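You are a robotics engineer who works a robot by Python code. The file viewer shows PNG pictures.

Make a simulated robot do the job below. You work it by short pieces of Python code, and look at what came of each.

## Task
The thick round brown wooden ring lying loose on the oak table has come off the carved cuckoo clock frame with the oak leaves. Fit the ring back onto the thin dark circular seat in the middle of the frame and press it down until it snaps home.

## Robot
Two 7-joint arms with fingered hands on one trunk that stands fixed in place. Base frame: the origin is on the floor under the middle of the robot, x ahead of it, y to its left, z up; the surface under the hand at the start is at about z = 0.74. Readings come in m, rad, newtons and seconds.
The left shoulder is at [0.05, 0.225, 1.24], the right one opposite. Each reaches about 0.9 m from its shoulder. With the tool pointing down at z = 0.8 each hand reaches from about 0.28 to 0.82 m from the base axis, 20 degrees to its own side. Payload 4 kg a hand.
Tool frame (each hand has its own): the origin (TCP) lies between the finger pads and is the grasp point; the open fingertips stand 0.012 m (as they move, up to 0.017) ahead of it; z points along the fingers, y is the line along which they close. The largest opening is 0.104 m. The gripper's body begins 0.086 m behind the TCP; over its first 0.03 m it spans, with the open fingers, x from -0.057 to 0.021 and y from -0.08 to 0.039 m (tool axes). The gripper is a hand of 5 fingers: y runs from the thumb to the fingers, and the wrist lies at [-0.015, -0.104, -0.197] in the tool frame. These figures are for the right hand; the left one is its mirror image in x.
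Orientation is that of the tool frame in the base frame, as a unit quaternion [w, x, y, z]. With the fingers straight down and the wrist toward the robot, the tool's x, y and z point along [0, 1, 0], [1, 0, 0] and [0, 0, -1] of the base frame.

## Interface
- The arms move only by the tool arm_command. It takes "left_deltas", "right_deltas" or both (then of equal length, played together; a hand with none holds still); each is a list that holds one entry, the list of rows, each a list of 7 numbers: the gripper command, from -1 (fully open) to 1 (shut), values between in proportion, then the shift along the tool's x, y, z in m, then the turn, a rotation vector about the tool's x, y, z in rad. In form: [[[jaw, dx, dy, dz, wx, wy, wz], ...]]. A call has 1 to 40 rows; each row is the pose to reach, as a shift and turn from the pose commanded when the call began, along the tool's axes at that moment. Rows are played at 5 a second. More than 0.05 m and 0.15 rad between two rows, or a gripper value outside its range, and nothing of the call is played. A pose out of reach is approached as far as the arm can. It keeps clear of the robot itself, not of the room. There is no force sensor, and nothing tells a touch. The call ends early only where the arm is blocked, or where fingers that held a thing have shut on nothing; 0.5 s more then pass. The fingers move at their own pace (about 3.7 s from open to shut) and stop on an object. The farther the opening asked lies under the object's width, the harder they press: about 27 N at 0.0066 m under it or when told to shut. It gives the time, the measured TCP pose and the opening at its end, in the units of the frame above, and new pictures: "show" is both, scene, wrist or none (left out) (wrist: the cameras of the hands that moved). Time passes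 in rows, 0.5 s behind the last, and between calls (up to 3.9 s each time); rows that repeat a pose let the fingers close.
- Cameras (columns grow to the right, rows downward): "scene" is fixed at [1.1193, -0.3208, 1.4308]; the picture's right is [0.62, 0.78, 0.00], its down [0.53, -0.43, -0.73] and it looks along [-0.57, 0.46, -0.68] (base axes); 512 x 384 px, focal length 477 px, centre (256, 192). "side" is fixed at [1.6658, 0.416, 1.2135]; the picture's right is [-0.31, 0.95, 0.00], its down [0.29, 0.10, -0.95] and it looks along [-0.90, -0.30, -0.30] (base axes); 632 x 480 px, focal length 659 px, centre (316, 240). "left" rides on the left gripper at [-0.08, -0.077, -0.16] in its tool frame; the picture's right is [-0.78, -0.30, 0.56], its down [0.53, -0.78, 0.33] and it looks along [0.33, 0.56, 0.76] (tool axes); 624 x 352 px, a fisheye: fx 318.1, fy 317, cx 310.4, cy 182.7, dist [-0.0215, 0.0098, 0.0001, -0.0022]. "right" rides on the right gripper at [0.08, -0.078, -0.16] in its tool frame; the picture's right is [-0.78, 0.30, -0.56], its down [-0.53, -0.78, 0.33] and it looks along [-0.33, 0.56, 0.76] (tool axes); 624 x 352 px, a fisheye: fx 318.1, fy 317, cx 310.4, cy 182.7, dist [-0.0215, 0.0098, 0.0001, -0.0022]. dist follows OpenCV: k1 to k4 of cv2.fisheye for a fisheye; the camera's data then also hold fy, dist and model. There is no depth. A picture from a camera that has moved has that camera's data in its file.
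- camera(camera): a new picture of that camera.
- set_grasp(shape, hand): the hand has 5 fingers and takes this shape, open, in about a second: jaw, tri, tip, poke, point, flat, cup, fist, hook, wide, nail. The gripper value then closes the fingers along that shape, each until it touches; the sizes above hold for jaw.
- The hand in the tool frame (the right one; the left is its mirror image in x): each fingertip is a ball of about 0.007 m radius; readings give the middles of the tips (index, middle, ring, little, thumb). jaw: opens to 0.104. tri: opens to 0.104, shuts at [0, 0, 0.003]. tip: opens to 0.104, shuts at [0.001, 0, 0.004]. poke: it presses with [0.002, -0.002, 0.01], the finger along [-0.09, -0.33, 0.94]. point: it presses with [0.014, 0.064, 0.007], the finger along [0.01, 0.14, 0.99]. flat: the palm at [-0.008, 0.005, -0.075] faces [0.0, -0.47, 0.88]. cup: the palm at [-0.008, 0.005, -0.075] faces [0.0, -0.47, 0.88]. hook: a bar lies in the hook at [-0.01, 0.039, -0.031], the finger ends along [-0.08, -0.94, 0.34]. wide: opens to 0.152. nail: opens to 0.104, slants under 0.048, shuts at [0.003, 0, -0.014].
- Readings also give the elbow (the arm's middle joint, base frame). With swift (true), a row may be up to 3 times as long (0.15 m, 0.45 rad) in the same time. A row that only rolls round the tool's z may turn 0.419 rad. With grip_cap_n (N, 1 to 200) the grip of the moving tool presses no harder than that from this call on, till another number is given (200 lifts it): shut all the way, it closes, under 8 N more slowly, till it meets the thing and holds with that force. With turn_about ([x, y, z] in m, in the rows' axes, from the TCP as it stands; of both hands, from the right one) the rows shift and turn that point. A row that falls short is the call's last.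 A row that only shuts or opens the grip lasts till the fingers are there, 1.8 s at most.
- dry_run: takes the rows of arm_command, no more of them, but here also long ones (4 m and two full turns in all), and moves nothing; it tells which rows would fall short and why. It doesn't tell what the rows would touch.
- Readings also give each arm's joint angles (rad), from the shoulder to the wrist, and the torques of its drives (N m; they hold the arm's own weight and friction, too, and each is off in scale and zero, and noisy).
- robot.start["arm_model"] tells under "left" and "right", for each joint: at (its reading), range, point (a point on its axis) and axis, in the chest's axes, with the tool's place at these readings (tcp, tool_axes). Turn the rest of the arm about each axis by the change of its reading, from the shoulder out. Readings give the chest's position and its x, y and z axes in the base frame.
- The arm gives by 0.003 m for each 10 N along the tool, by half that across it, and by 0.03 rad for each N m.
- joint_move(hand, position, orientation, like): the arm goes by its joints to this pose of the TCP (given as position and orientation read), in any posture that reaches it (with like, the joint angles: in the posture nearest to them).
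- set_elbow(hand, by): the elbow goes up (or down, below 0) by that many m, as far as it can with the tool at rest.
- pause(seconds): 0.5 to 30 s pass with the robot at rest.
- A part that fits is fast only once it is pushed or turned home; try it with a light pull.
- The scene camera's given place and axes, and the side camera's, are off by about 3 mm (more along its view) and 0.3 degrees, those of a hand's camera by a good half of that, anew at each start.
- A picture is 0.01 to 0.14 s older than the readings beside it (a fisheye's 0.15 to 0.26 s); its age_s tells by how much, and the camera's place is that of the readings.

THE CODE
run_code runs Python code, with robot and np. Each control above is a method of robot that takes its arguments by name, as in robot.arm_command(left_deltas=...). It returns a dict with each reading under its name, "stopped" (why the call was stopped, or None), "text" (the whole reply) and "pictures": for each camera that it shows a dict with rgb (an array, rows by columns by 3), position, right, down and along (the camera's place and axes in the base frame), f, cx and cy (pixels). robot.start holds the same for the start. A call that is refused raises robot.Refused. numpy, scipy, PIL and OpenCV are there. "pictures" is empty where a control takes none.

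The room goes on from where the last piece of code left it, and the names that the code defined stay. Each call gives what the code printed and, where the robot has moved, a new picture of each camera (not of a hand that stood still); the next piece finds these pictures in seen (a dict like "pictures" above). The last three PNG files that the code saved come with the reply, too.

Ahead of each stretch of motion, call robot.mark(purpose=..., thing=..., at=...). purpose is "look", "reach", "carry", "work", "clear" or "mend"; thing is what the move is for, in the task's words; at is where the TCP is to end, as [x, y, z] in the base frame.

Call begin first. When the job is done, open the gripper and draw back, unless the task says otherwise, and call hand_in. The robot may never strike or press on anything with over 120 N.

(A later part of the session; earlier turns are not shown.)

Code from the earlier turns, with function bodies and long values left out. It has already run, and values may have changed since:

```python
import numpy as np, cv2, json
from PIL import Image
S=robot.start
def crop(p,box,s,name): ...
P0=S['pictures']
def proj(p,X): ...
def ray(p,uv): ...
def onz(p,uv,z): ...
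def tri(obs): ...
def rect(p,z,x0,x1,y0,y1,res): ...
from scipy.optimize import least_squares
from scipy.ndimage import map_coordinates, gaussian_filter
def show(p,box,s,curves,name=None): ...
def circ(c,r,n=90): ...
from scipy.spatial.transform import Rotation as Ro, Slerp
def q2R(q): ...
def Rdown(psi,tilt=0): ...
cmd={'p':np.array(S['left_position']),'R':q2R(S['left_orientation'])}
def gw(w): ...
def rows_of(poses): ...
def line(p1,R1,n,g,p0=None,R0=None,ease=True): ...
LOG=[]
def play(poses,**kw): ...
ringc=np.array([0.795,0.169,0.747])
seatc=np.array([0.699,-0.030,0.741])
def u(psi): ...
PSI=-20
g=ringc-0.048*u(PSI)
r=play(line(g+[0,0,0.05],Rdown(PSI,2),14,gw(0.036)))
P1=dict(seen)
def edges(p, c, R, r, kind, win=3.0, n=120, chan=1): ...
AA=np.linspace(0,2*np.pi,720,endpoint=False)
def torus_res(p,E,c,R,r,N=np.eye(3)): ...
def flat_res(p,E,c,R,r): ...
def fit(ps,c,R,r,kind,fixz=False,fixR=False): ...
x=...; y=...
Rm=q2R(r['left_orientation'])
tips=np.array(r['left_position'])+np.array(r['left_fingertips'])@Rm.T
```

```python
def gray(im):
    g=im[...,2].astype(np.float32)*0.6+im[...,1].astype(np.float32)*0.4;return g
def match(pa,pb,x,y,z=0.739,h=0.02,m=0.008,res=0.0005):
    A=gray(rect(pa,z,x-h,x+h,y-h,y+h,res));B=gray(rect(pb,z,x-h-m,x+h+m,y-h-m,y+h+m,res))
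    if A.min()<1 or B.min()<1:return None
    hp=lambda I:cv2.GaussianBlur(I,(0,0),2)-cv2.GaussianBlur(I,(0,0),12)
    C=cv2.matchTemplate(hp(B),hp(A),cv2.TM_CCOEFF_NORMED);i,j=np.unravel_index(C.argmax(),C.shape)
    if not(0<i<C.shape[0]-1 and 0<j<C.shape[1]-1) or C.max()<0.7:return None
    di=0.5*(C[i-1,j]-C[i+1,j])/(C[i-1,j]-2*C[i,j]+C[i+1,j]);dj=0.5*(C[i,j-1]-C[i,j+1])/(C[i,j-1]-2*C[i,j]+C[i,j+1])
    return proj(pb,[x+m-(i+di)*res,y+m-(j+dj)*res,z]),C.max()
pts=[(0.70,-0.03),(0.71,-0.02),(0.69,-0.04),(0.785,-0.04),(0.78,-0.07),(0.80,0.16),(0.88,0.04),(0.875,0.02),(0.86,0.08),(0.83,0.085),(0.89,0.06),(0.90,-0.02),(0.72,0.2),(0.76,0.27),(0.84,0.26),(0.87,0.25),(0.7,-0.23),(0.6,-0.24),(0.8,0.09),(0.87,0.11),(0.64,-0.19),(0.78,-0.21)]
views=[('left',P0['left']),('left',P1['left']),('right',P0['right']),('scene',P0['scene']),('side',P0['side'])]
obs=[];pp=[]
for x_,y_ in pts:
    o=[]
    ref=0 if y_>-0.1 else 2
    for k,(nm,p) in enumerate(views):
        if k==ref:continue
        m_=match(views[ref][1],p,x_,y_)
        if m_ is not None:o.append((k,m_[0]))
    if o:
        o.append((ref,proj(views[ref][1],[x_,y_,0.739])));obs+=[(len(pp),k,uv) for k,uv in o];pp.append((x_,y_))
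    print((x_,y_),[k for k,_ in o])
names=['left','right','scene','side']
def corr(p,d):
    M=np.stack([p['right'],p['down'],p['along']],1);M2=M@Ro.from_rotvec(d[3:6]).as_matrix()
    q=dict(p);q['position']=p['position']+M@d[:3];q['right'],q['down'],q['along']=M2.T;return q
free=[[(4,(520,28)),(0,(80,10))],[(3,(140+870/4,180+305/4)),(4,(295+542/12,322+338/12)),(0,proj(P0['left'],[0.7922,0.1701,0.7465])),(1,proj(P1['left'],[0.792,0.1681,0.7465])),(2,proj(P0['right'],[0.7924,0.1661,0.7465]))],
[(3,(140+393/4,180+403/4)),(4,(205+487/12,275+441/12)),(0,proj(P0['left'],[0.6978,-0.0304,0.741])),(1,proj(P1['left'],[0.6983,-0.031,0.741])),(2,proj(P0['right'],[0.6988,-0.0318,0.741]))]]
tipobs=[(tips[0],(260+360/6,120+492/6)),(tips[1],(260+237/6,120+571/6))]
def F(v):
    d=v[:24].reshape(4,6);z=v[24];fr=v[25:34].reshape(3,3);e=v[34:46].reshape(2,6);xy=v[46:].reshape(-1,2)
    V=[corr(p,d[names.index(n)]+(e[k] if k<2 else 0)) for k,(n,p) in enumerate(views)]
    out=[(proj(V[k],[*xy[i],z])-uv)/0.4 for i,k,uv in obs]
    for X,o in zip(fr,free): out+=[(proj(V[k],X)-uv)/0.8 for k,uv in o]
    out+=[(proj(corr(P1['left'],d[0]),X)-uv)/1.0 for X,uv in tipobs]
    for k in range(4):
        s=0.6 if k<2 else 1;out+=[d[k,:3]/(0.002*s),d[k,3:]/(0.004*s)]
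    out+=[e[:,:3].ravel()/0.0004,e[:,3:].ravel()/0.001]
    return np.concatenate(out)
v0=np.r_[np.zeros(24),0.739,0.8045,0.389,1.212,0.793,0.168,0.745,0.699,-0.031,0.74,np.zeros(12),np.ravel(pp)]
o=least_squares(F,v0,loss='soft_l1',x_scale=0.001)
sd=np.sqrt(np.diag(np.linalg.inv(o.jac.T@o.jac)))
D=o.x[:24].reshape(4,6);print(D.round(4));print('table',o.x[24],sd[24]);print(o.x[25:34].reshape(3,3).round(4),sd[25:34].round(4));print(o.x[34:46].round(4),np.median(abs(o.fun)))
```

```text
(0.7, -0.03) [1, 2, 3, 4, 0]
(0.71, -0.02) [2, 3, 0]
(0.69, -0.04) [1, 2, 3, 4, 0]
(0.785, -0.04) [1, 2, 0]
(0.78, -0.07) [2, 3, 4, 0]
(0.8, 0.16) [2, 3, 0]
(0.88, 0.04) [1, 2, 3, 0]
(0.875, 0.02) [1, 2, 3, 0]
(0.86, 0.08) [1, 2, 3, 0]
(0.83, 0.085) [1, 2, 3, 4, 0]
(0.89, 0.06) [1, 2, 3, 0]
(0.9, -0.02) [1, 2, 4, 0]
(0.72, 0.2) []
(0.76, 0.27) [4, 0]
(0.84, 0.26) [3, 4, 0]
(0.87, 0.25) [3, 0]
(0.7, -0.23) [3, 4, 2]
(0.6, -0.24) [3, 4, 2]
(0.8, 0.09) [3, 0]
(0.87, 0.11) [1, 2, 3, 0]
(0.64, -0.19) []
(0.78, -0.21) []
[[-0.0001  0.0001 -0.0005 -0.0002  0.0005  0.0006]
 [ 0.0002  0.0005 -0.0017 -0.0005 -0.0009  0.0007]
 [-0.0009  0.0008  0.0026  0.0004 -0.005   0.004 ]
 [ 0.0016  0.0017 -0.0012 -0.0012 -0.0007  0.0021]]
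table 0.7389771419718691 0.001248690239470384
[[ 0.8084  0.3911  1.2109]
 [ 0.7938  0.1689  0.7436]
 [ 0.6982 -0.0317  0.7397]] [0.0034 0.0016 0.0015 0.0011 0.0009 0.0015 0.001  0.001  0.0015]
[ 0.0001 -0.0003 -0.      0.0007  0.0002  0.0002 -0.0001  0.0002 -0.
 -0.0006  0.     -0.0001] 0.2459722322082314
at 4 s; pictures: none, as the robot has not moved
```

```python
ringc=np.array([0.7933,0.1686,0.7445]);seatc=np.array([0.6982,-0.0315,0.740])
g=ringc-0.0478*u(PSI)-[0.0003,0.0006,0];g[2]=0.7495
robot.mark(purpose='reach',thing='thick round brown wooden ring',at=g.tolist())
Rg=Rdown(PSI,1)
r=play(line(g,Rg,6,gw(0.030))+[(1,g,Rg)],grip_cap_n=20)
```

```text
stopped None cmd [0.7481 0.1843 0.7495]
left_position [0.7499, 0.1836, 0.753]
left_orientation [0.01, 0.818, 0.575, 0.007]
left_width 0.0022
left_shape tri
left_fingertips [[-0.0077, 0.0068, 0.0032], [0.0062, 0.0068, 0.0039], [0.0253, -0.0071, -0.0613], [0.0362, -0.0065, -0.0676], [-0.0019, -0.0114, 0.0022]]
left_joint angles [0.953, 0.173, -0.754, 0.471, 0.906, -0.648, -0.3]
left_joint torques [18.56, 0.8, 1.78, 4.97, 0.2, 0.59, 0.05]
left_elbow [0.342, 0.2704, 1.0538]
left joints allow a turn about the tool's z of [0.0, 0.0]
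at 8 s; pictures: scene, left, side
```

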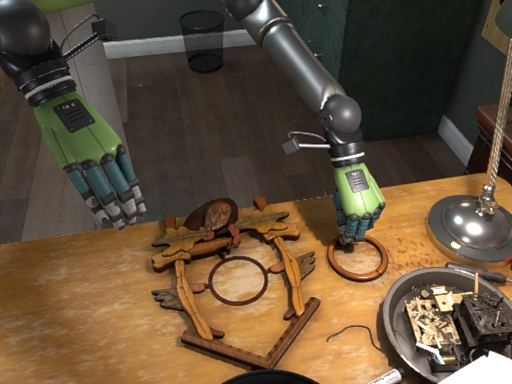

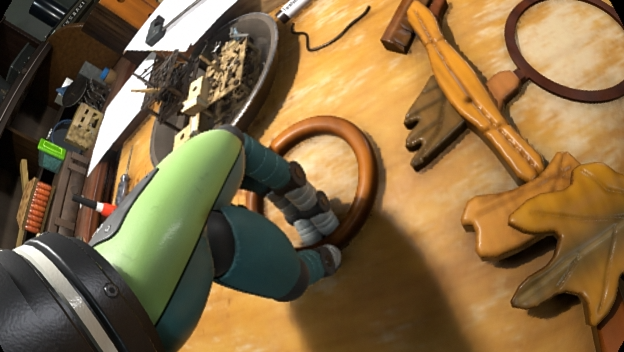

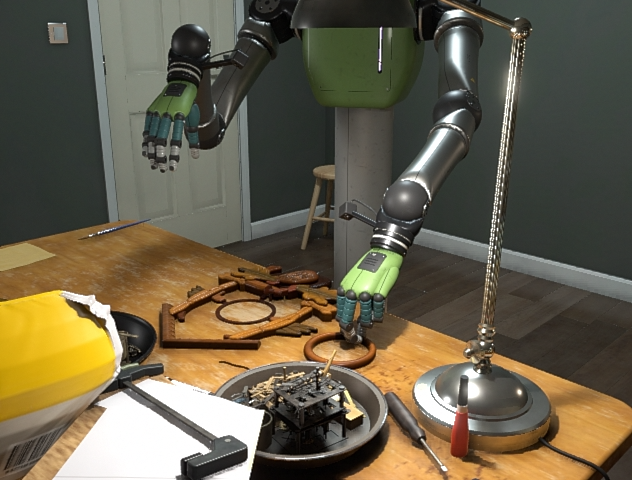

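```python
P2=dict(seen)
print(r['text'])
def tipsof(r):return np.array(r['left_position'])+np.array(r['left_fingertips'])@q2R(r['left_orientation']).T
tips=tipsof(r);print(tips.round(4))
x,e,Es=fit([P2['left']],ringc,0.049,0.006,'torus',0,1);print(x.round(4),e)
x,e,Es=fit([P2['left']],ringc,0.049,0.006,'torus',1,0);print(x.round(4),e)
show(P2['left'],(230,100,400,290),6,[(circ(ringc,0.049),(0,255,0)),(tips,(255,0,0))],'a.png')
show(P2['scene'],(315,205,400,290),10,[],'b.png')
show(P2['side'],(295,290,395,380),9,[],'c.png')
```

```text
clock: 7.7
left_position: [0.7499, 0.1836, 0.753]
left_orientation: [0.01, 0.818, 0.575, 0.007]
left_width: 0.0022
left_shape: tri
left_fingertips: [[-0.0077, 0.0068, 0.0032], [0.0062, 0.0068, 0.0039], [0.0253, -0.0071, -0.0613], [0.0362, -0.0065, -0.0676], [-0.0019, -0.0114, 0.0022]]
left_joint angles: [0.953, 0.173, -0.754, 0.471, 0.906, -0.648, -0.3]
left_joint torques: [18.56, 0.8, 1.78, 4.97, 0.2, 0.59, 0.05]
left_elbow: [0.342, 0.2704, 1.0538]
right_position: [0.6219, -0.1784, 0.9877]
right_orientation: [0.0, 0.668, 0.744, 0.0]
right_width: 0.1039
right_shape: jaw
right_fingertips: [[0.0053, 0.0582, 0.0034], [-0.0112, 0.0589, 0.0039], [-0.0286, 0.0586, -0.0003], [-0.0435, 0.0567, -0.0188], [-0.0003, -0.0591, 0.0016]]
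right_joint angles: [0.679, 0.276, -0.325, 1.723, 0.335, -1.641, 0.272]
right_joint torques: [16.77, 0.82, 3.81, 6.43, -0.2, 0.77, 0.04]
right_elbow: [0.2759, -0.3135, 0.9844]
left joints allow a turn about the tool's z of: [0.0, 0.0]
chest position: [0.0006, -0.0006, 1.2404]
chest axes: [[1.0, 0.0, 0.0002], [0.0, 1.0, 0.0], [-0.0002, 0.0, 1.0]]
[[0.7538 0.174  0.75  ]
 [0.7585 0.1871 0.7493]
 [0.7504 0.2103 0.8141]
 [0.7545 0.2204 0.8204]
 [0.7386 0.1857 0.7505]]
[0.7928 0.1687 0.7455 0.049  0.0068] 0.0006452825118071562
[0.7936 0.1688 0.7445 0.0492 0.0068] 0.0006360443650034759
at 8 s; pictures: a.png, b.png, c.png
```

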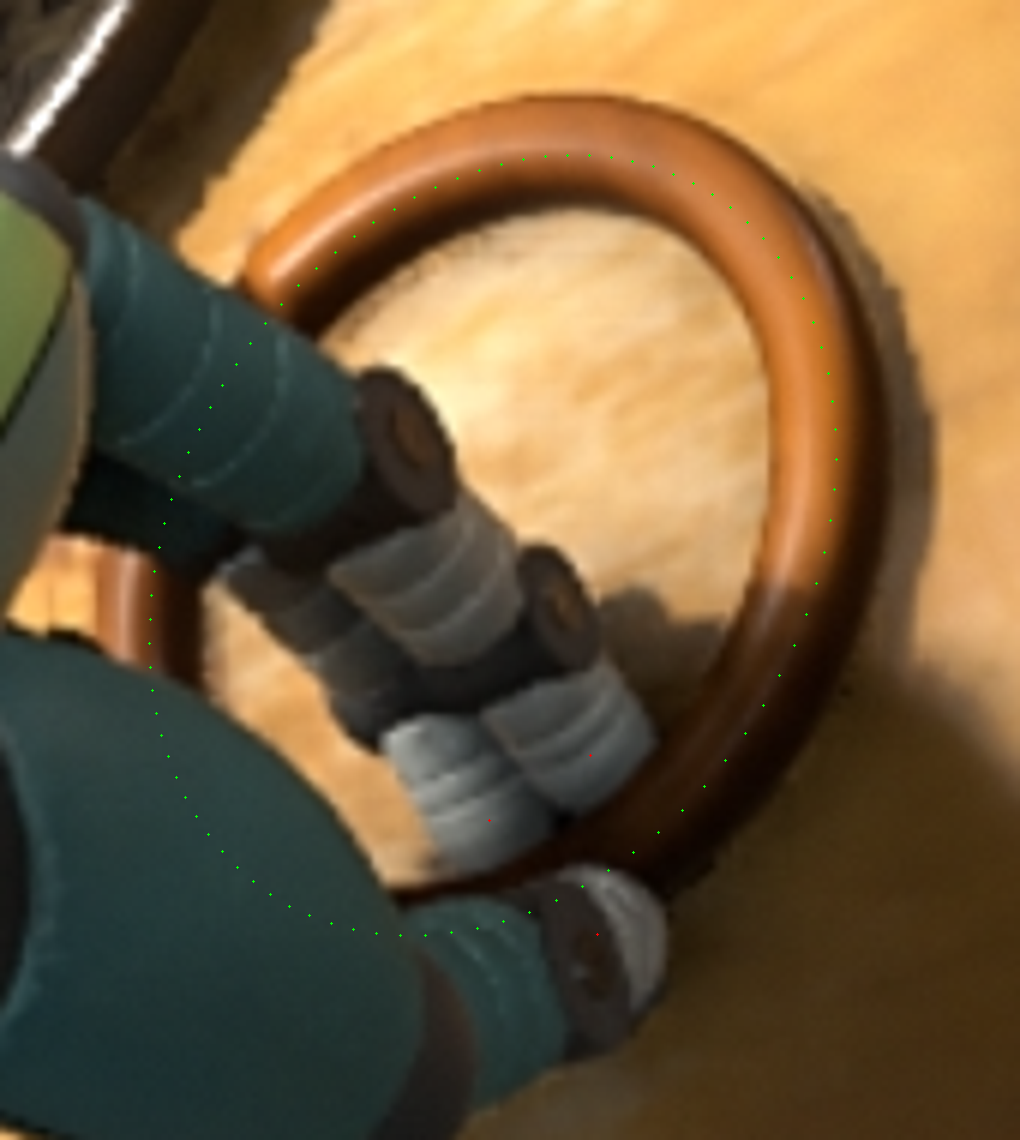

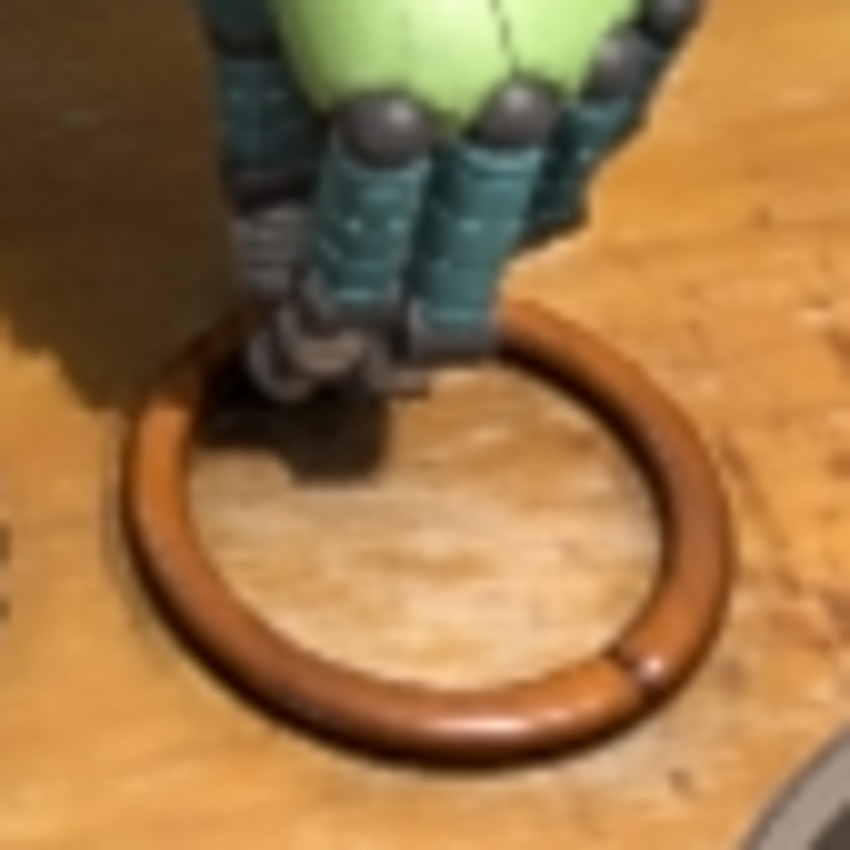

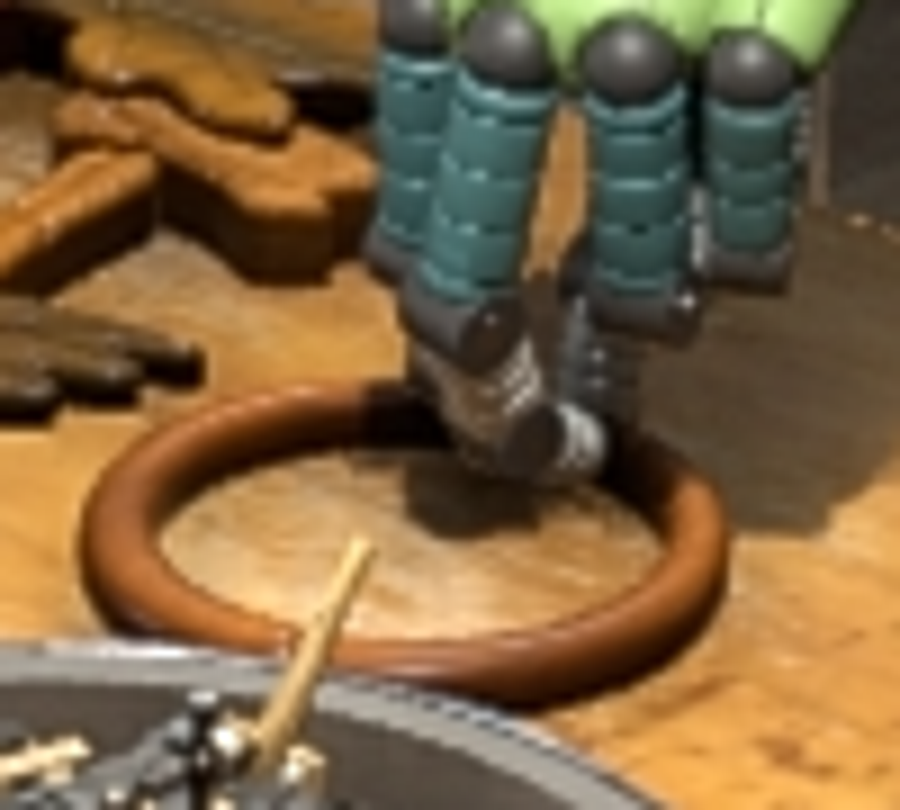

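```python
g=ringc-0.0478*u(PSI)-[0.0003,0.0,0];g[2]=0.7485
Rg=Rdown(PSI,5)
poses=[(gw(0.026),cmd['p'],cmd['R'])]+line(g,Rg,4,gw(0.026))
t=robot.dry_run(left_deltas=[rows_of(poses)])['text'];print(t)
if 'every row' in t:
    robot.mark(purpose='mend',thing='thick round brown wooden ring',at=g.tolist())
    r=play(poses);print(tipsof(r).round(4))
```

```text
every row is in reach
left fingertips at the last pose, as now bent (base frame): [[0.753, 0.175, 0.746], [0.758, 0.188, 0.745], [0.746, 0.213, 0.81], [0.748, 0.224, 0.815], [0.738, 0.188, 0.745]]
stopped None cmd [0.7481 0.1849 0.7485]
left_position [0.7516, 0.1834, 0.7531]
left_orientation [0.038, 0.817, 0.574, 0.027]
left_width 0.0235
left_shape tri
left_fingertips [[-0.0088, 0.0225, 0.0043], [0.0083, 0.0226, 0.0042], [0.025, -0.0067, -0.057], [0.0355, -0.0088, -0.0625], [-0.0002, -0.0163, 0.0017]]
left_joint angles [0.901, 0.211, -0.745, 0.567, 0.895, -0.597, -0.276]
left_joint torques [14.64, 2.13, 1.16, 2.46, -0.35, -0.58, -0.1]
left_elbow [0.3316, 0.2866, 1.0347]
left joints allow a turn about the tool's z of [0.0, 0.0]
[[0.7701 0.1674 0.7509]
 [0.776  0.1834 0.751 ]
 [0.7488 0.211  0.8092]
 [0.7499 0.2217 0.8145]
 [0.7364 0.1887 0.7499]]
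at 10 s; pictures: scene, left, side
```

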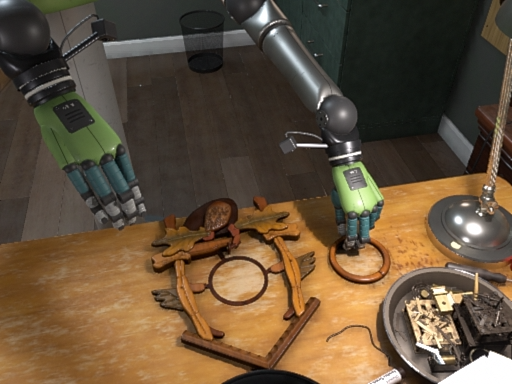

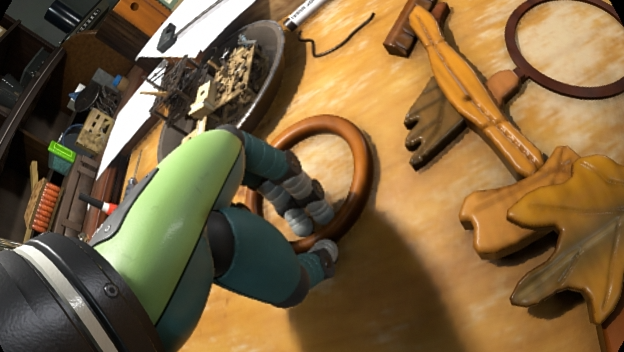

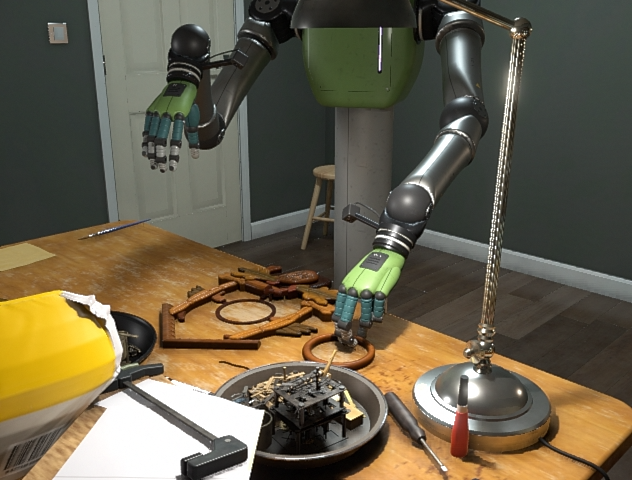

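```python
P3=dict(seen)
tips=tipsof(r)
x,e,Es=fit([P3['left']],ringc+[0.005,0,0],0.049,0.006,'torus',0,1);print(x.round(4),e)
x,e,Es=fit([P3['left']],ringc+[0.005,0,0],0.049,0.006,'torus',1,0);print(x.round(4),e)
print(np.hypot(*(tips-x[:3])[:,:2].T))
show(P3['left'],(230,100,400,290),6,[(circ(x[:3],0.049),(0,255,0)),(tips,(255,0,0))],'a.png')
show(corr(P3['scene'],D[2]),(315,205,400,290),10,[(tips,(255,0,0))],'b.png')
show(corr(P3['side'],D[3]),(295,290,395,380),9,[(tips,(255,0,0))],'c.png')
for f in 'abc':
    im=np.array(Image.open(f+'.png'));Image.fromarray((255*(im/255.)**0.6).astype(np.uint8)).save(f+'.png')
for P in (P1,P2,P3):
    y,e,Es=fit([P['left']],[0.699,-0.031,0.740],0.049,0.0037,'flat',1);print(y.round(4),e)
```

```text
[0.799  0.1673 0.7436 0.049  0.0059] 0.0005423741602909654
[0.7979 0.167  0.7445 0.0487 0.006 ] 0.0004168148925869685
[0.02782457 0.02743408 0.0659132  0.07279296 0.0651893 ]
[ 0.6985 -0.0318  0.74    0.0493  0.0045] 0.0002895171842590529
[ 0.6979 -0.0314  0.74    0.0491  0.0046] 0.00021931917692942157
[ 0.7008 -0.0346  0.74    0.0502  0.0048] 0.00021449187388996108
at 10 s; pictures: a.png, b.png, c.png
```

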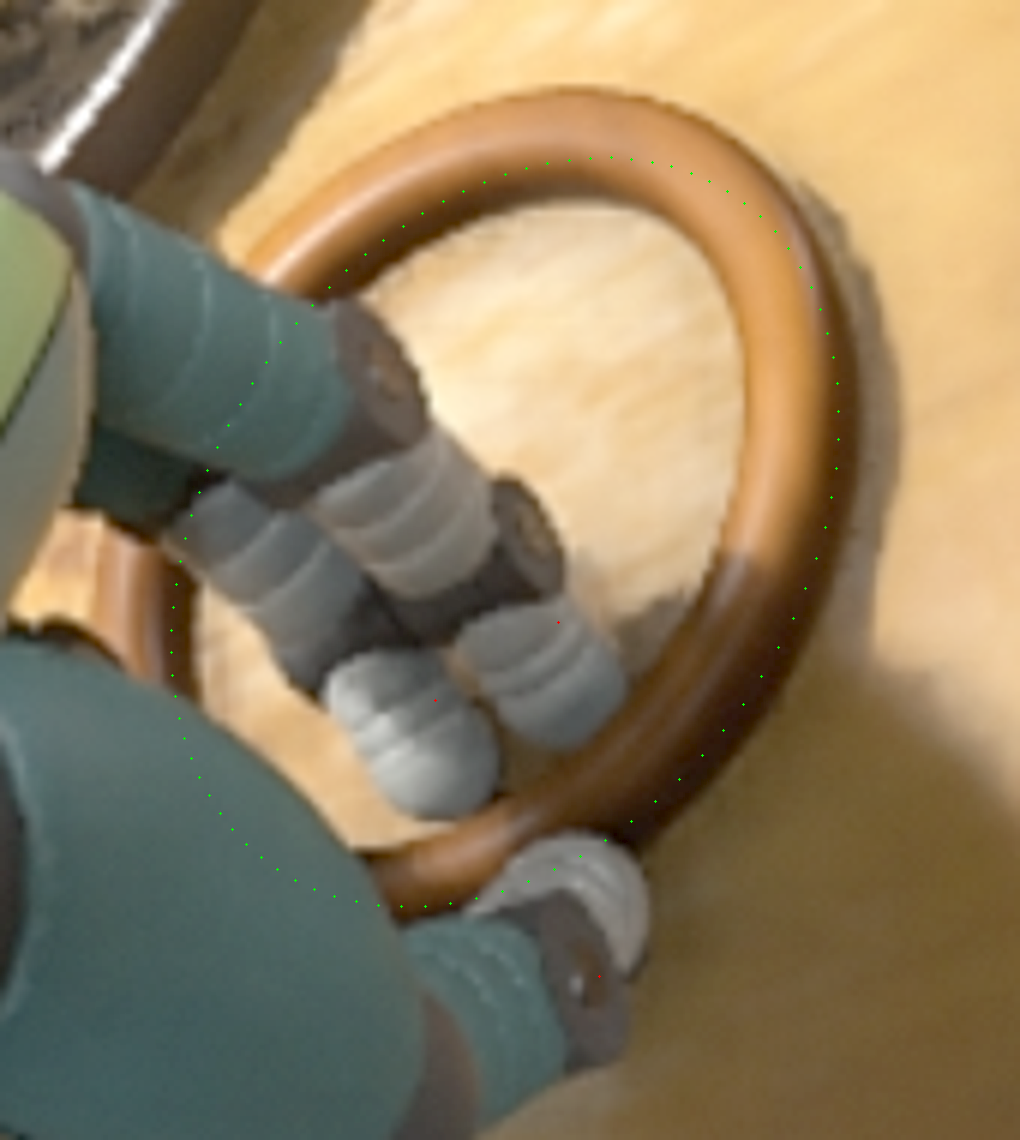

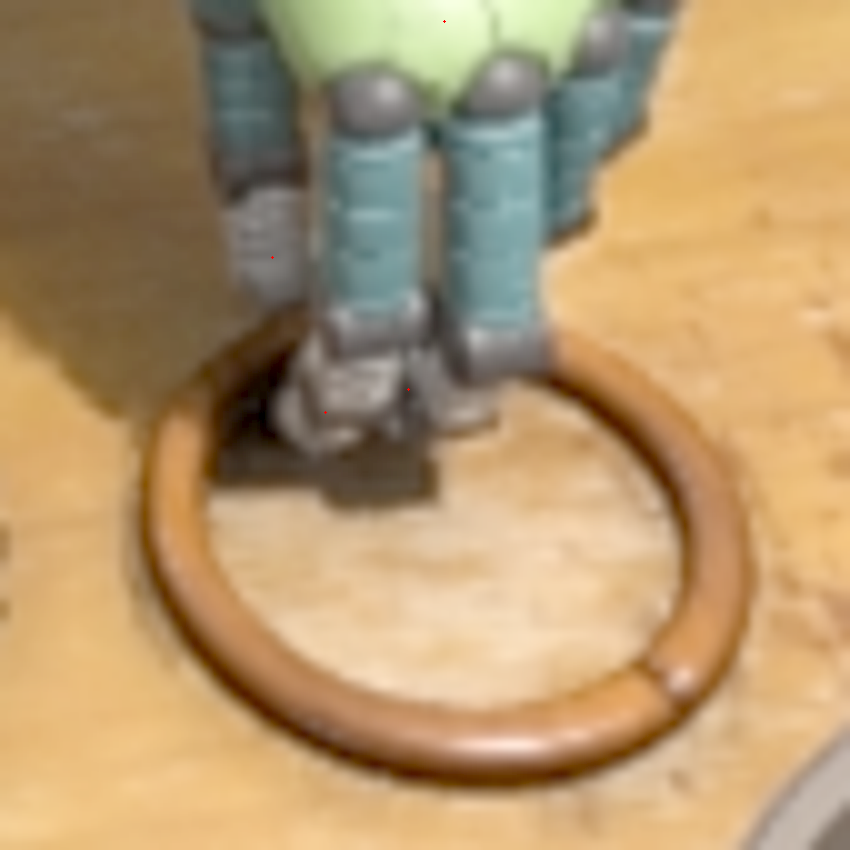

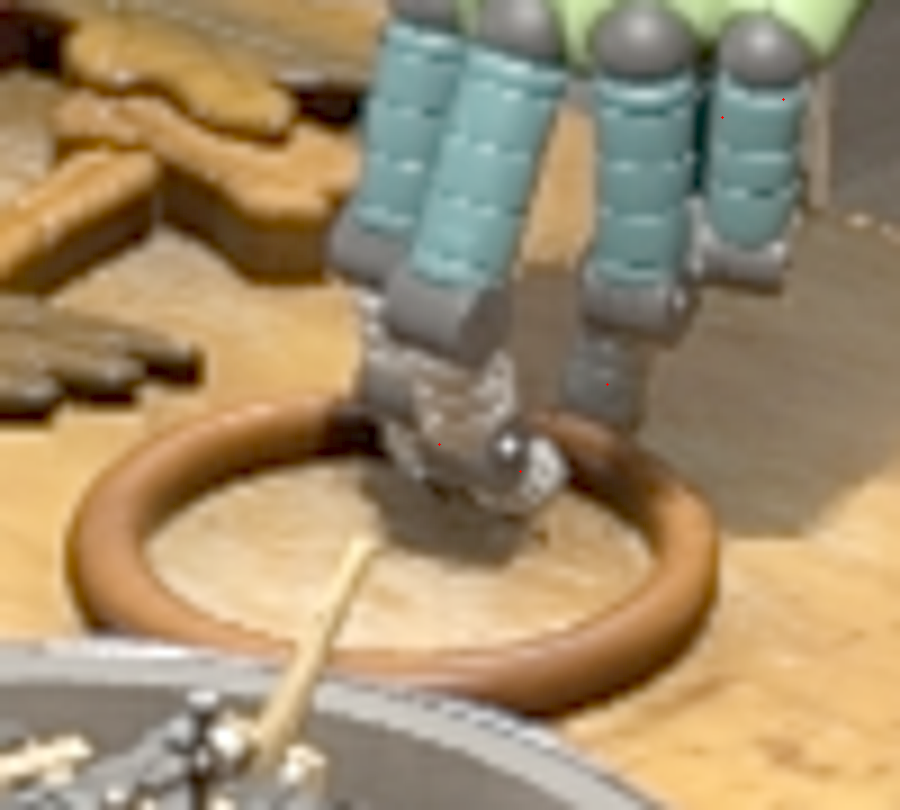

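```python
def snap():
    P={}
    for c in('left','scene','side','right'):
        r=robot.camera(camera=c);P.update(r['pictures'])
    return P,r
P3,rr=snap();print(rr['text'])
if 'left_position' in rr: tips=tipsof(rr);print(tips.round(4))
x,e,Es=fit([P3['left']],ringc+[0.005,0,0],0.049,0.006,'torus',1,0);print(x.round(4),e)
print(np.hypot(*(tips-x[:3])[:,:2].T))
def gam(fs,g=0.6):
    for f in fs:
        im=np.array(Image.open(f+'.png'));Image.fromarray((255*(im/255.)**g).astype(np.uint8)).save(f+'.png')
show(P3['left'],(230,100,400,290),6,[(circ(x[:3],0.049),(0,255,0)),(tips,(255,0,0))],'a.png')
show(corr(P3['right'],D[1]),(45,0,145,85),10,[(tips,(255,0,0))],'b.png')
show(corr(P3['side'],D[3]),(295,290,395,380),9,[(tips,(255,0,0))],'c.png')
gam('abc')
y,e,Es=fit([P3['left']],[0.699,-0.031,0.740],0.049,0.0037,'flat',1);print(y.round(4),e)
```

```text
taken
[0.7974 0.1666 0.7445 0.0487 0.0063] 0.0004168811314248463
[0.02735088 0.02727314 0.06579946 0.07275107 0.06485785]
[ 0.7008 -0.0346  0.74    0.0502  0.0048] 0.00022787625284385448
at 10 s; pictures: a.png, b.png, c.png
```

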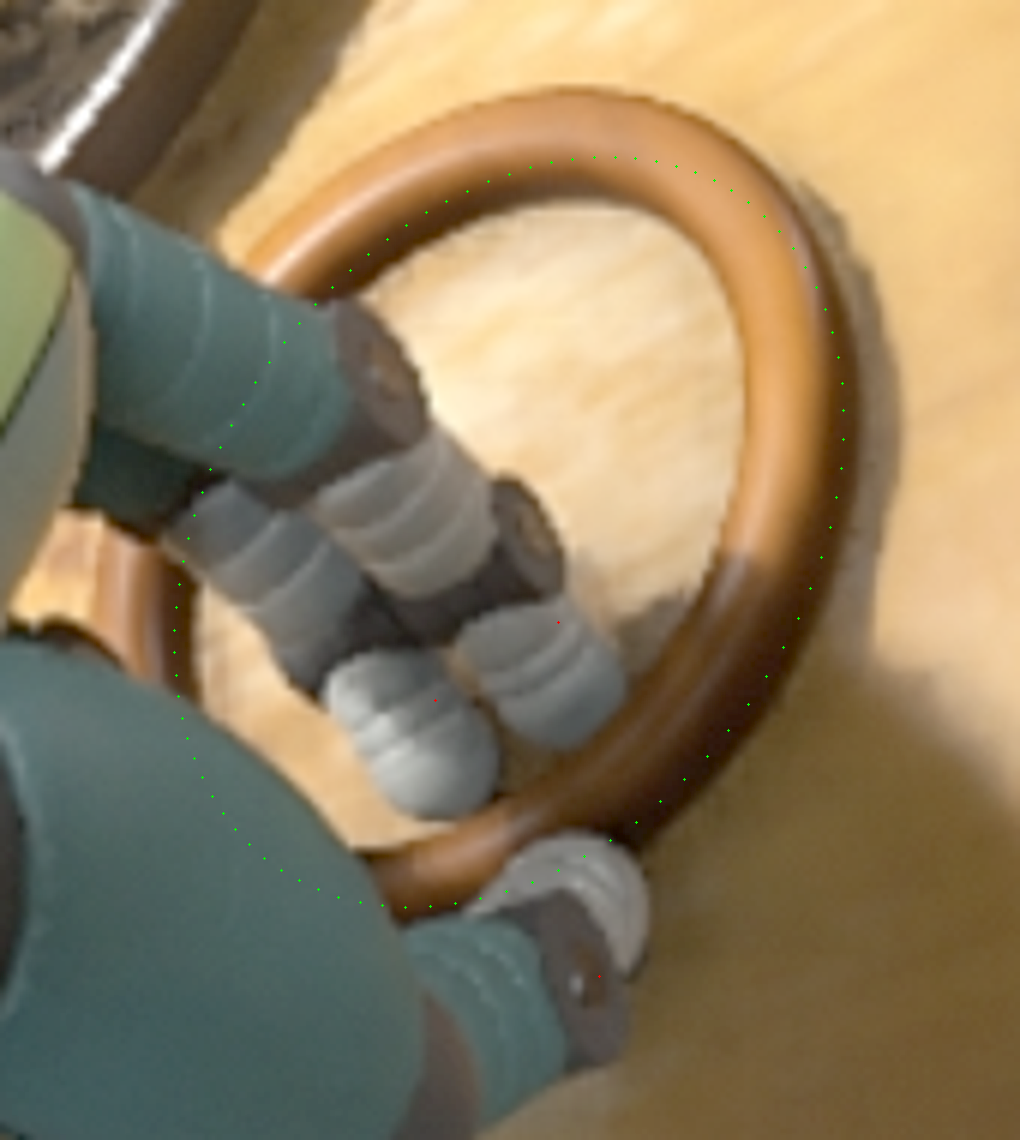

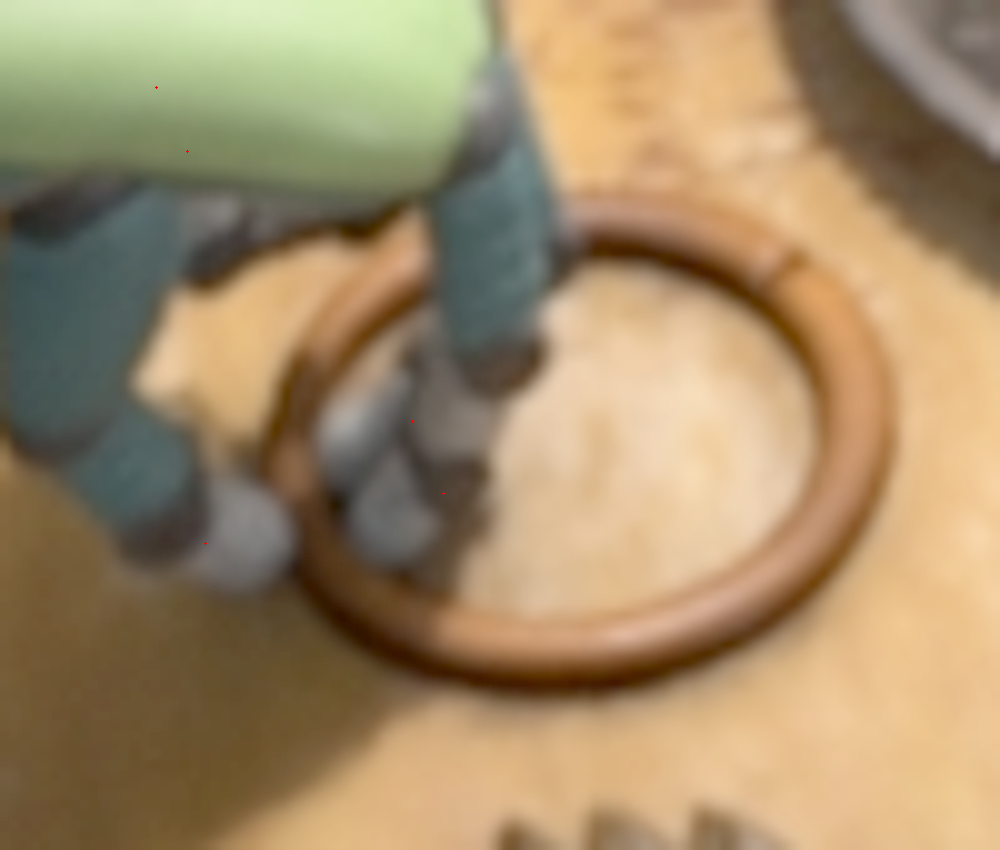

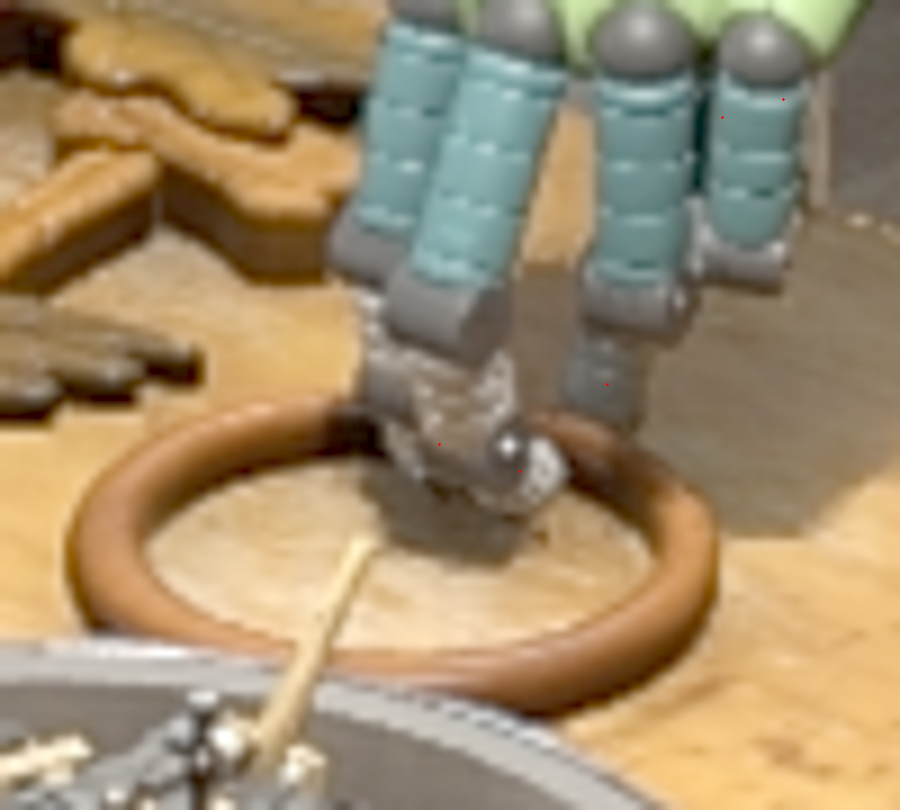

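```python
def rd(r):
    for k in r:
        if k.startswith('left'):print(k,r[k])
    print(tipsof(r).round(4))
r=robot.pause(seconds=0.5);rd(r);tips=tipsof(r)
P3,rr=snap()
x,e,Es=fit([P3['left']],ringc+[0.006,0,0],0.049,0.006,'torus',1,0);print(x.round(4),e)
print(np.hypot(*(tips-x[:3])[:,:2].T))
show(P3['left'],(230,100,400,290),6,[(circ(x[:3],0.049),(0,255,0)),(tips,(255,0,0))],'a.png')
show(corr(P3['right'],D[1]),(45,0,145,85),10,[(tips,(255,0,0))],'b.png')
show(corr(P3['side'],D[3]),(295,290,395,380),9,[(tips,(255,0,0))],'c.png')
gam('abc')
y,e,Es=fit([P3['left']],[0.699,-0.031,0.740],0.049,0.0037,'flat',1);print(y.round(4),e)
```

```text
left_position [0.7531, 0.1832, 0.7541]
left_orientation [0.036, 0.817, 0.574, 0.026]
left_width 0.0278
left_shape tri
left_fingertips [[-0.0087, 0.0195, 0.0036], [0.0085, 0.021, 0.0038], [0.0249, -0.007, -0.0553], [0.0364, -0.008, -0.0624], [-0.0003, -0.0216, 0.0035]]
left_joint angles [0.902, 0.211, -0.745, 0.567, 0.894, -0.6, -0.274]
left_joint torques [13.65, 1.95, 0.78, 1.66, -0.29, -0.75, -0.15]
left_elbow [0.3284, 0.286, 1.039]
[[0.7687 0.1683 0.7522]
 [0.776  0.184  0.7522]
 [0.7503 0.2106 0.8086]
 [0.7527 0.222  0.8156]
 [0.7331 0.1901 0.7487]]
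[0.7985 0.1678 0.7445 0.0485 0.0069] 0.00045025420590261416
[0.02974425 0.02768862 0.06437296 0.07086983 0.06910143]
[ 0.6978 -0.0313  0.74    0.0491  0.0048] 0.00027637645661703417
at 11 s; pictures: scene, left, side, a.png, b.png, c.png
```

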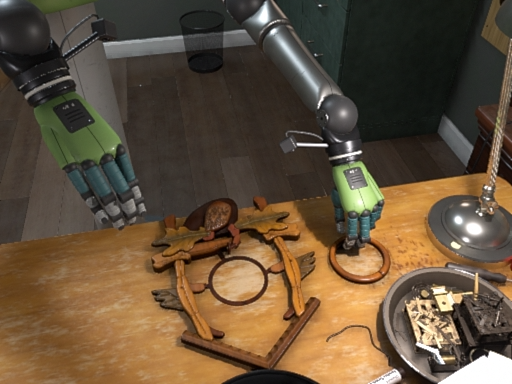

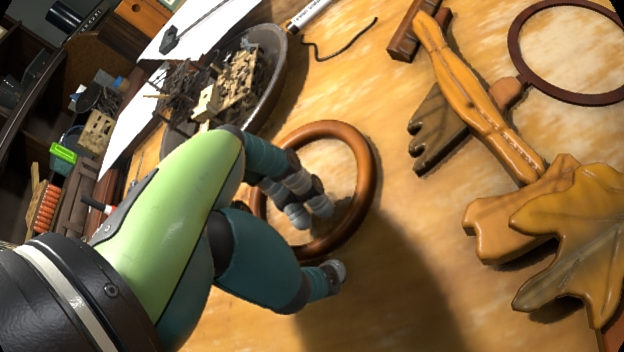

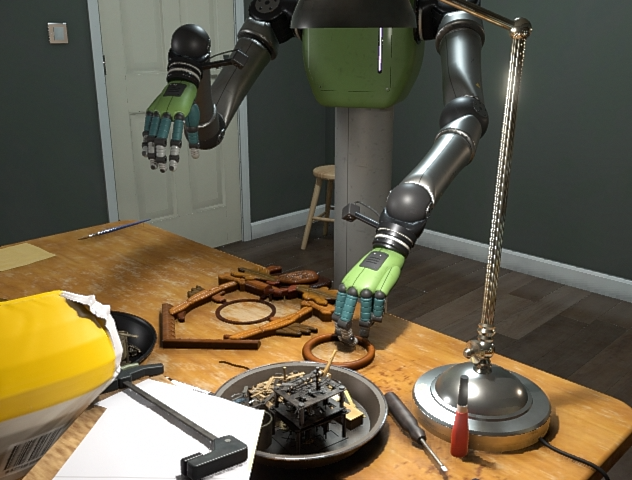

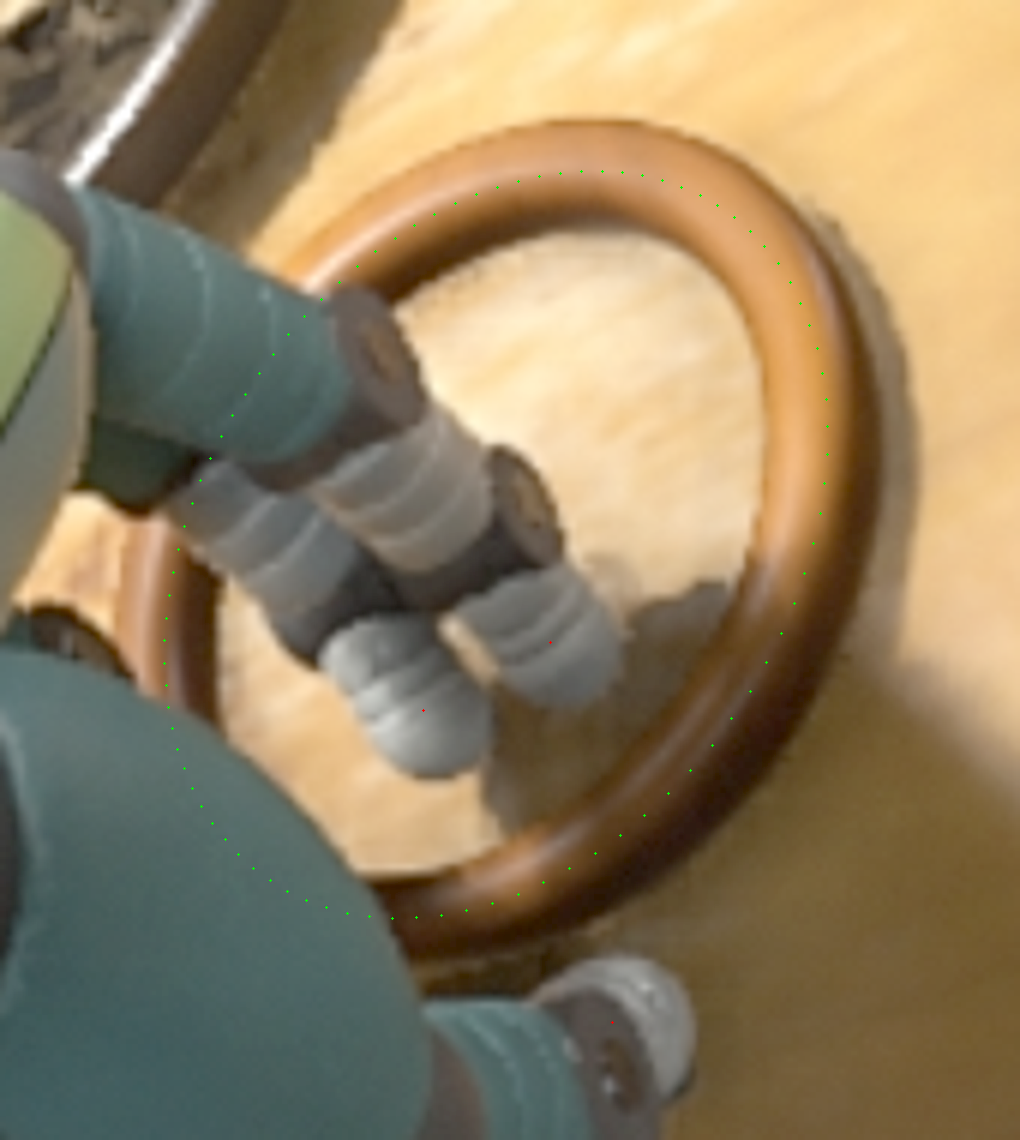

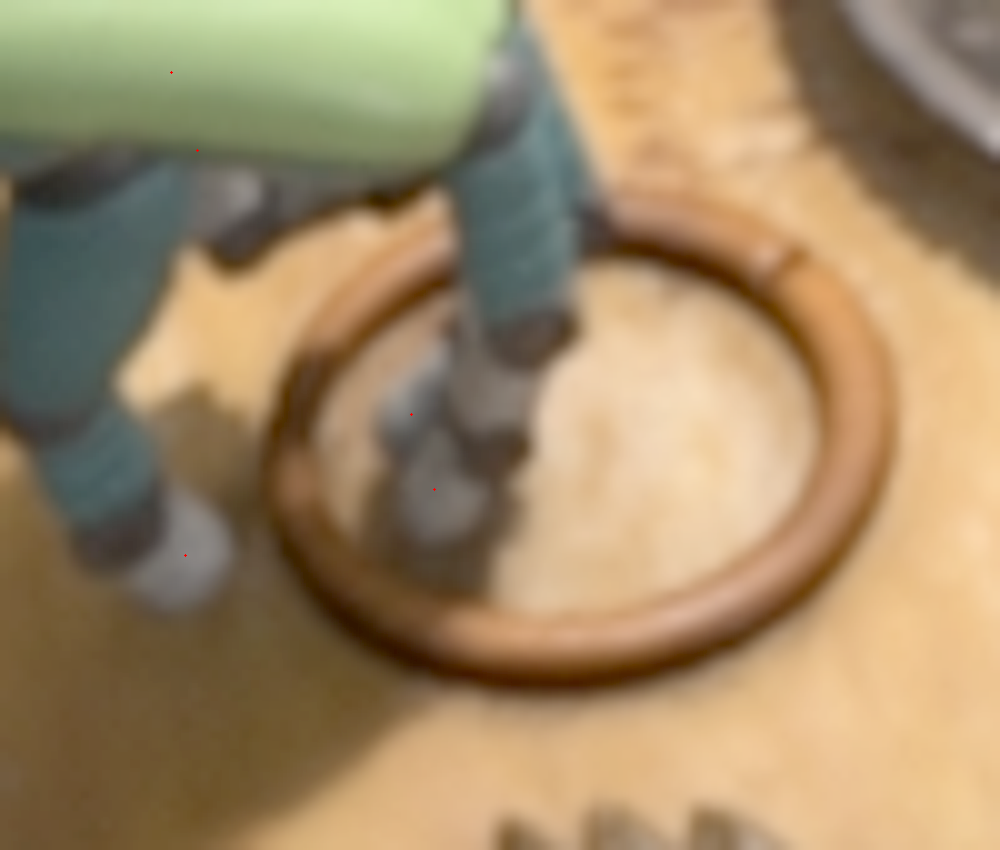

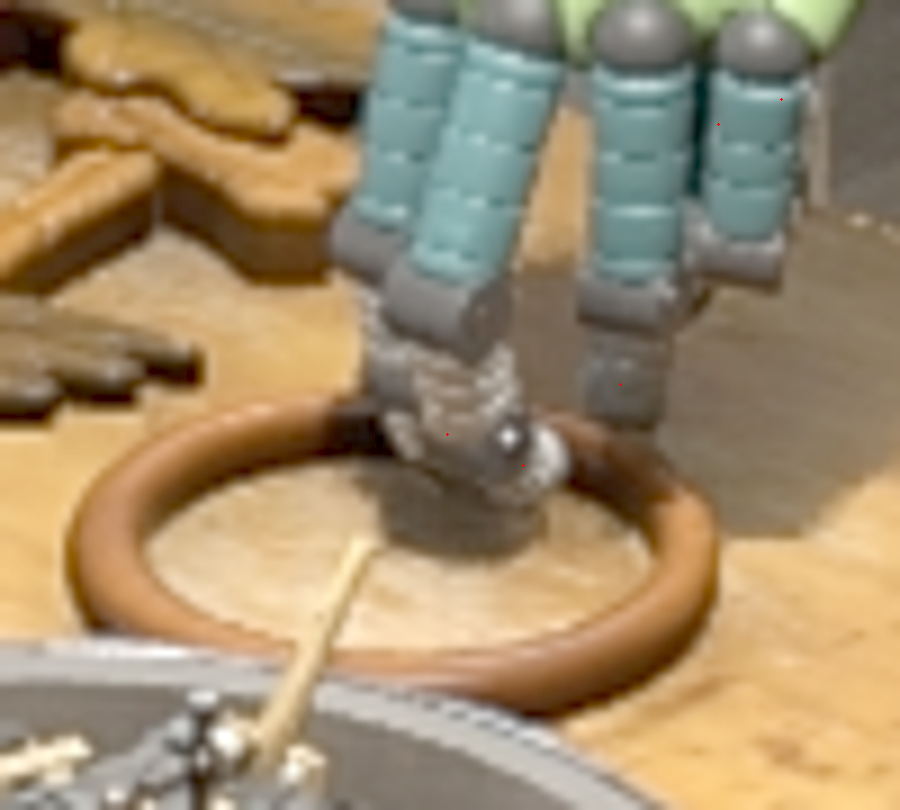

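```python
AM=S['arm_model']['left']
def fk(q):
    R=np.eye(3);t=np.zeros(3);J=[]
    for a,p,ax,qq in zip(AM['at'],AM['point'],AM['axis'],q):
        ax=np.array(ax)/np.linalg.norm(ax);p=np.array(p);J.append((R@ax,R@p+t))
        Ri=Ro.from_rotvec(ax*(qq-a)).as_matrix();t=t+R@(p-Ri@p);R=R@Ri
    X=R@np.array(AM['tcp'])+t
    return X+np.array(S['chest position']),np.array([np.cross(a,X-p) for a,p in J])
for c,q in LOG+[(cmd['p'],r)]:
    X,J=fk(q['left_joint angles']);print('fk-cmd',(X-c).round(4),'meas-fk',(q['left_position']-X).round(4),'F',-np.linalg.lstsq(J,np.array(q['left_joint torques'])-LOG[0][1]['left_joint torques'],rcond=None)[0].round(1))
ringc=np.array([0.7985,0.1678,0.745])
g=ringc-0.0480*u(PSI);g[2]=0.7518
for tl in(1,0,-1):
    print(tl,robot.dry_run(left_deltas=[rows_of(line(g,Rdown(PSI,tl),3,gw(0.026)))])['text'])
```

```text
fk-cmd [0.0016 0.0016 0.0005] meas-fk [-0.001  -0.0004 -0.0002] F [-0. -0. -0.]
fk-cmd [ 0.0031 -0.0011  0.0031] meas-fk [-0.0013  0.0003  0.0004] F [-0.6  1.5  3.7]
fk-cmd [ 0.0046 -0.0018  0.0049] meas-fk [-0.0011  0.0002 -0.0003] F [ 1.5 -0.1  8. ]
fk-cmd [ 0.0045 -0.0017  0.0053] meas-fk [ 0.0005 -0.0001  0.0003] F [ 0.4  0.1 10.4]
1 every row is in reach
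left fingertips at the last pose, as now bent (base frame): [[0.77, 0.169, 0.748], [0.777, 0.185, 0.748], [0.755, 0.211, 0.807], [0.758, 0.221, 0.814], [0.734, 0.192, 0.749]]
0 every row is in reach
left fingertips at the last pose, as now bent (base frame): [[0.77, 0.169, 0.748], [0.777, 0.185, 0.748], [0.756, 0.21, 0.807], [0.759, 0.221, 0.814], [0.734, 0.192, 0.749]]
-1 every row is in reach
left fingertips at the last pose, as now bent (base frame): [[0.77, 0.169, 0.748], [0.777, 0.185, 0.748], [0.757, 0.21, 0.807], [0.76, 0.221, 0.814], [0.734, 0.192, 0.749]]
at 11 s; pictures: scene, side
```

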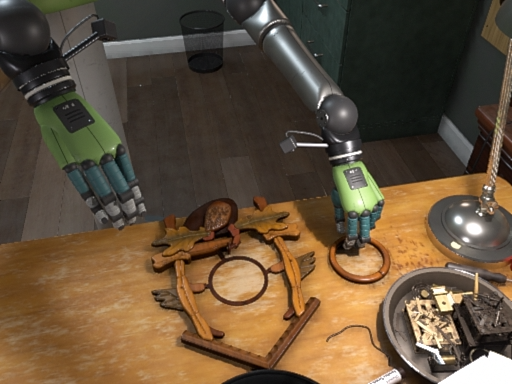

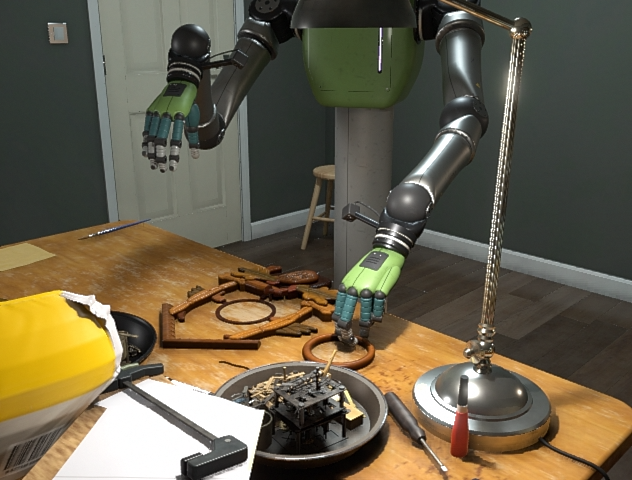

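```python
g=ringc-0.0490*u(PSI);g[2]=0.7505
Rg=Rdown(PSI,0)
robot.mark(purpose='mend',thing='thick round brown wooden ring',at=g.tolist())
r=play(line(g,Rg,3,gw(0.026))+[(1,g,Rg)]*2,grip_cap_n=8);tips=tipsof(r);print(tips.round(4))
P4,_=snap()
x,e,Es=fit([P4['left']],ringc,0.049,0.006,'torus',1,0);print(x.round(4),e)
print(np.hypot(*(tips-x[:3])[:,:2].T))
show(P4['left'],(230,100,400,290),6,[(circ(x[:3],0.049),(0,255,0)),(tips,(255,0,0))],'a.png')
show(corr(P4['right'],D[1]),(45,0,145,85),10,[(tips,(255,0,0))],'b.png')
show(corr(P4['side'],D[3]),(295,290,395,380),9,[(tips,(255,0,0))],'c.png')
gam('abc')
```

```text
stopped None cmd [0.7525 0.1846 0.7505]
left_position [0.7549, 0.1845, 0.7525]
left_orientation [-0.001, 0.818, 0.576, 0.001]
left_width 0.0017
left_shape tri
left_fingertips [[-0.0102, 0.0074, 0.0049], [0.008, 0.0095, 0.0031], [0.0243, -0.0074, -0.0637], [0.0365, -0.0064, -0.0677], [0.0011, -0.012, 0.0026]]
left_joint angles [1.004, 0.126, -0.738, 0.346, 0.937, -0.641, -0.374]
left_joint torques [18.19, 0.63, 1.1, 3.73, 0.03, 0.19, -0.07]
left_elbow [0.3518, 0.2578, 1.063]
left joints allow a turn about the tool's z of [0.0, 0.0]
[[0.7584 0.1724 0.7476]
 [0.7665 0.1888 0.7494]
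 [0.7561 0.2097 0.8163]
 [0.7611 0.2208 0.8203]
 [0.744  0.1896 0.7499]]
[0.794  0.1642 0.745  0.0496 0.0074] 0.0002844511639366596
[0.03654617 0.03692662 0.05924928 0.0655     0.05613838]
at 14 s; pictures: scene, left, side, a.png, b.png, c.png
```

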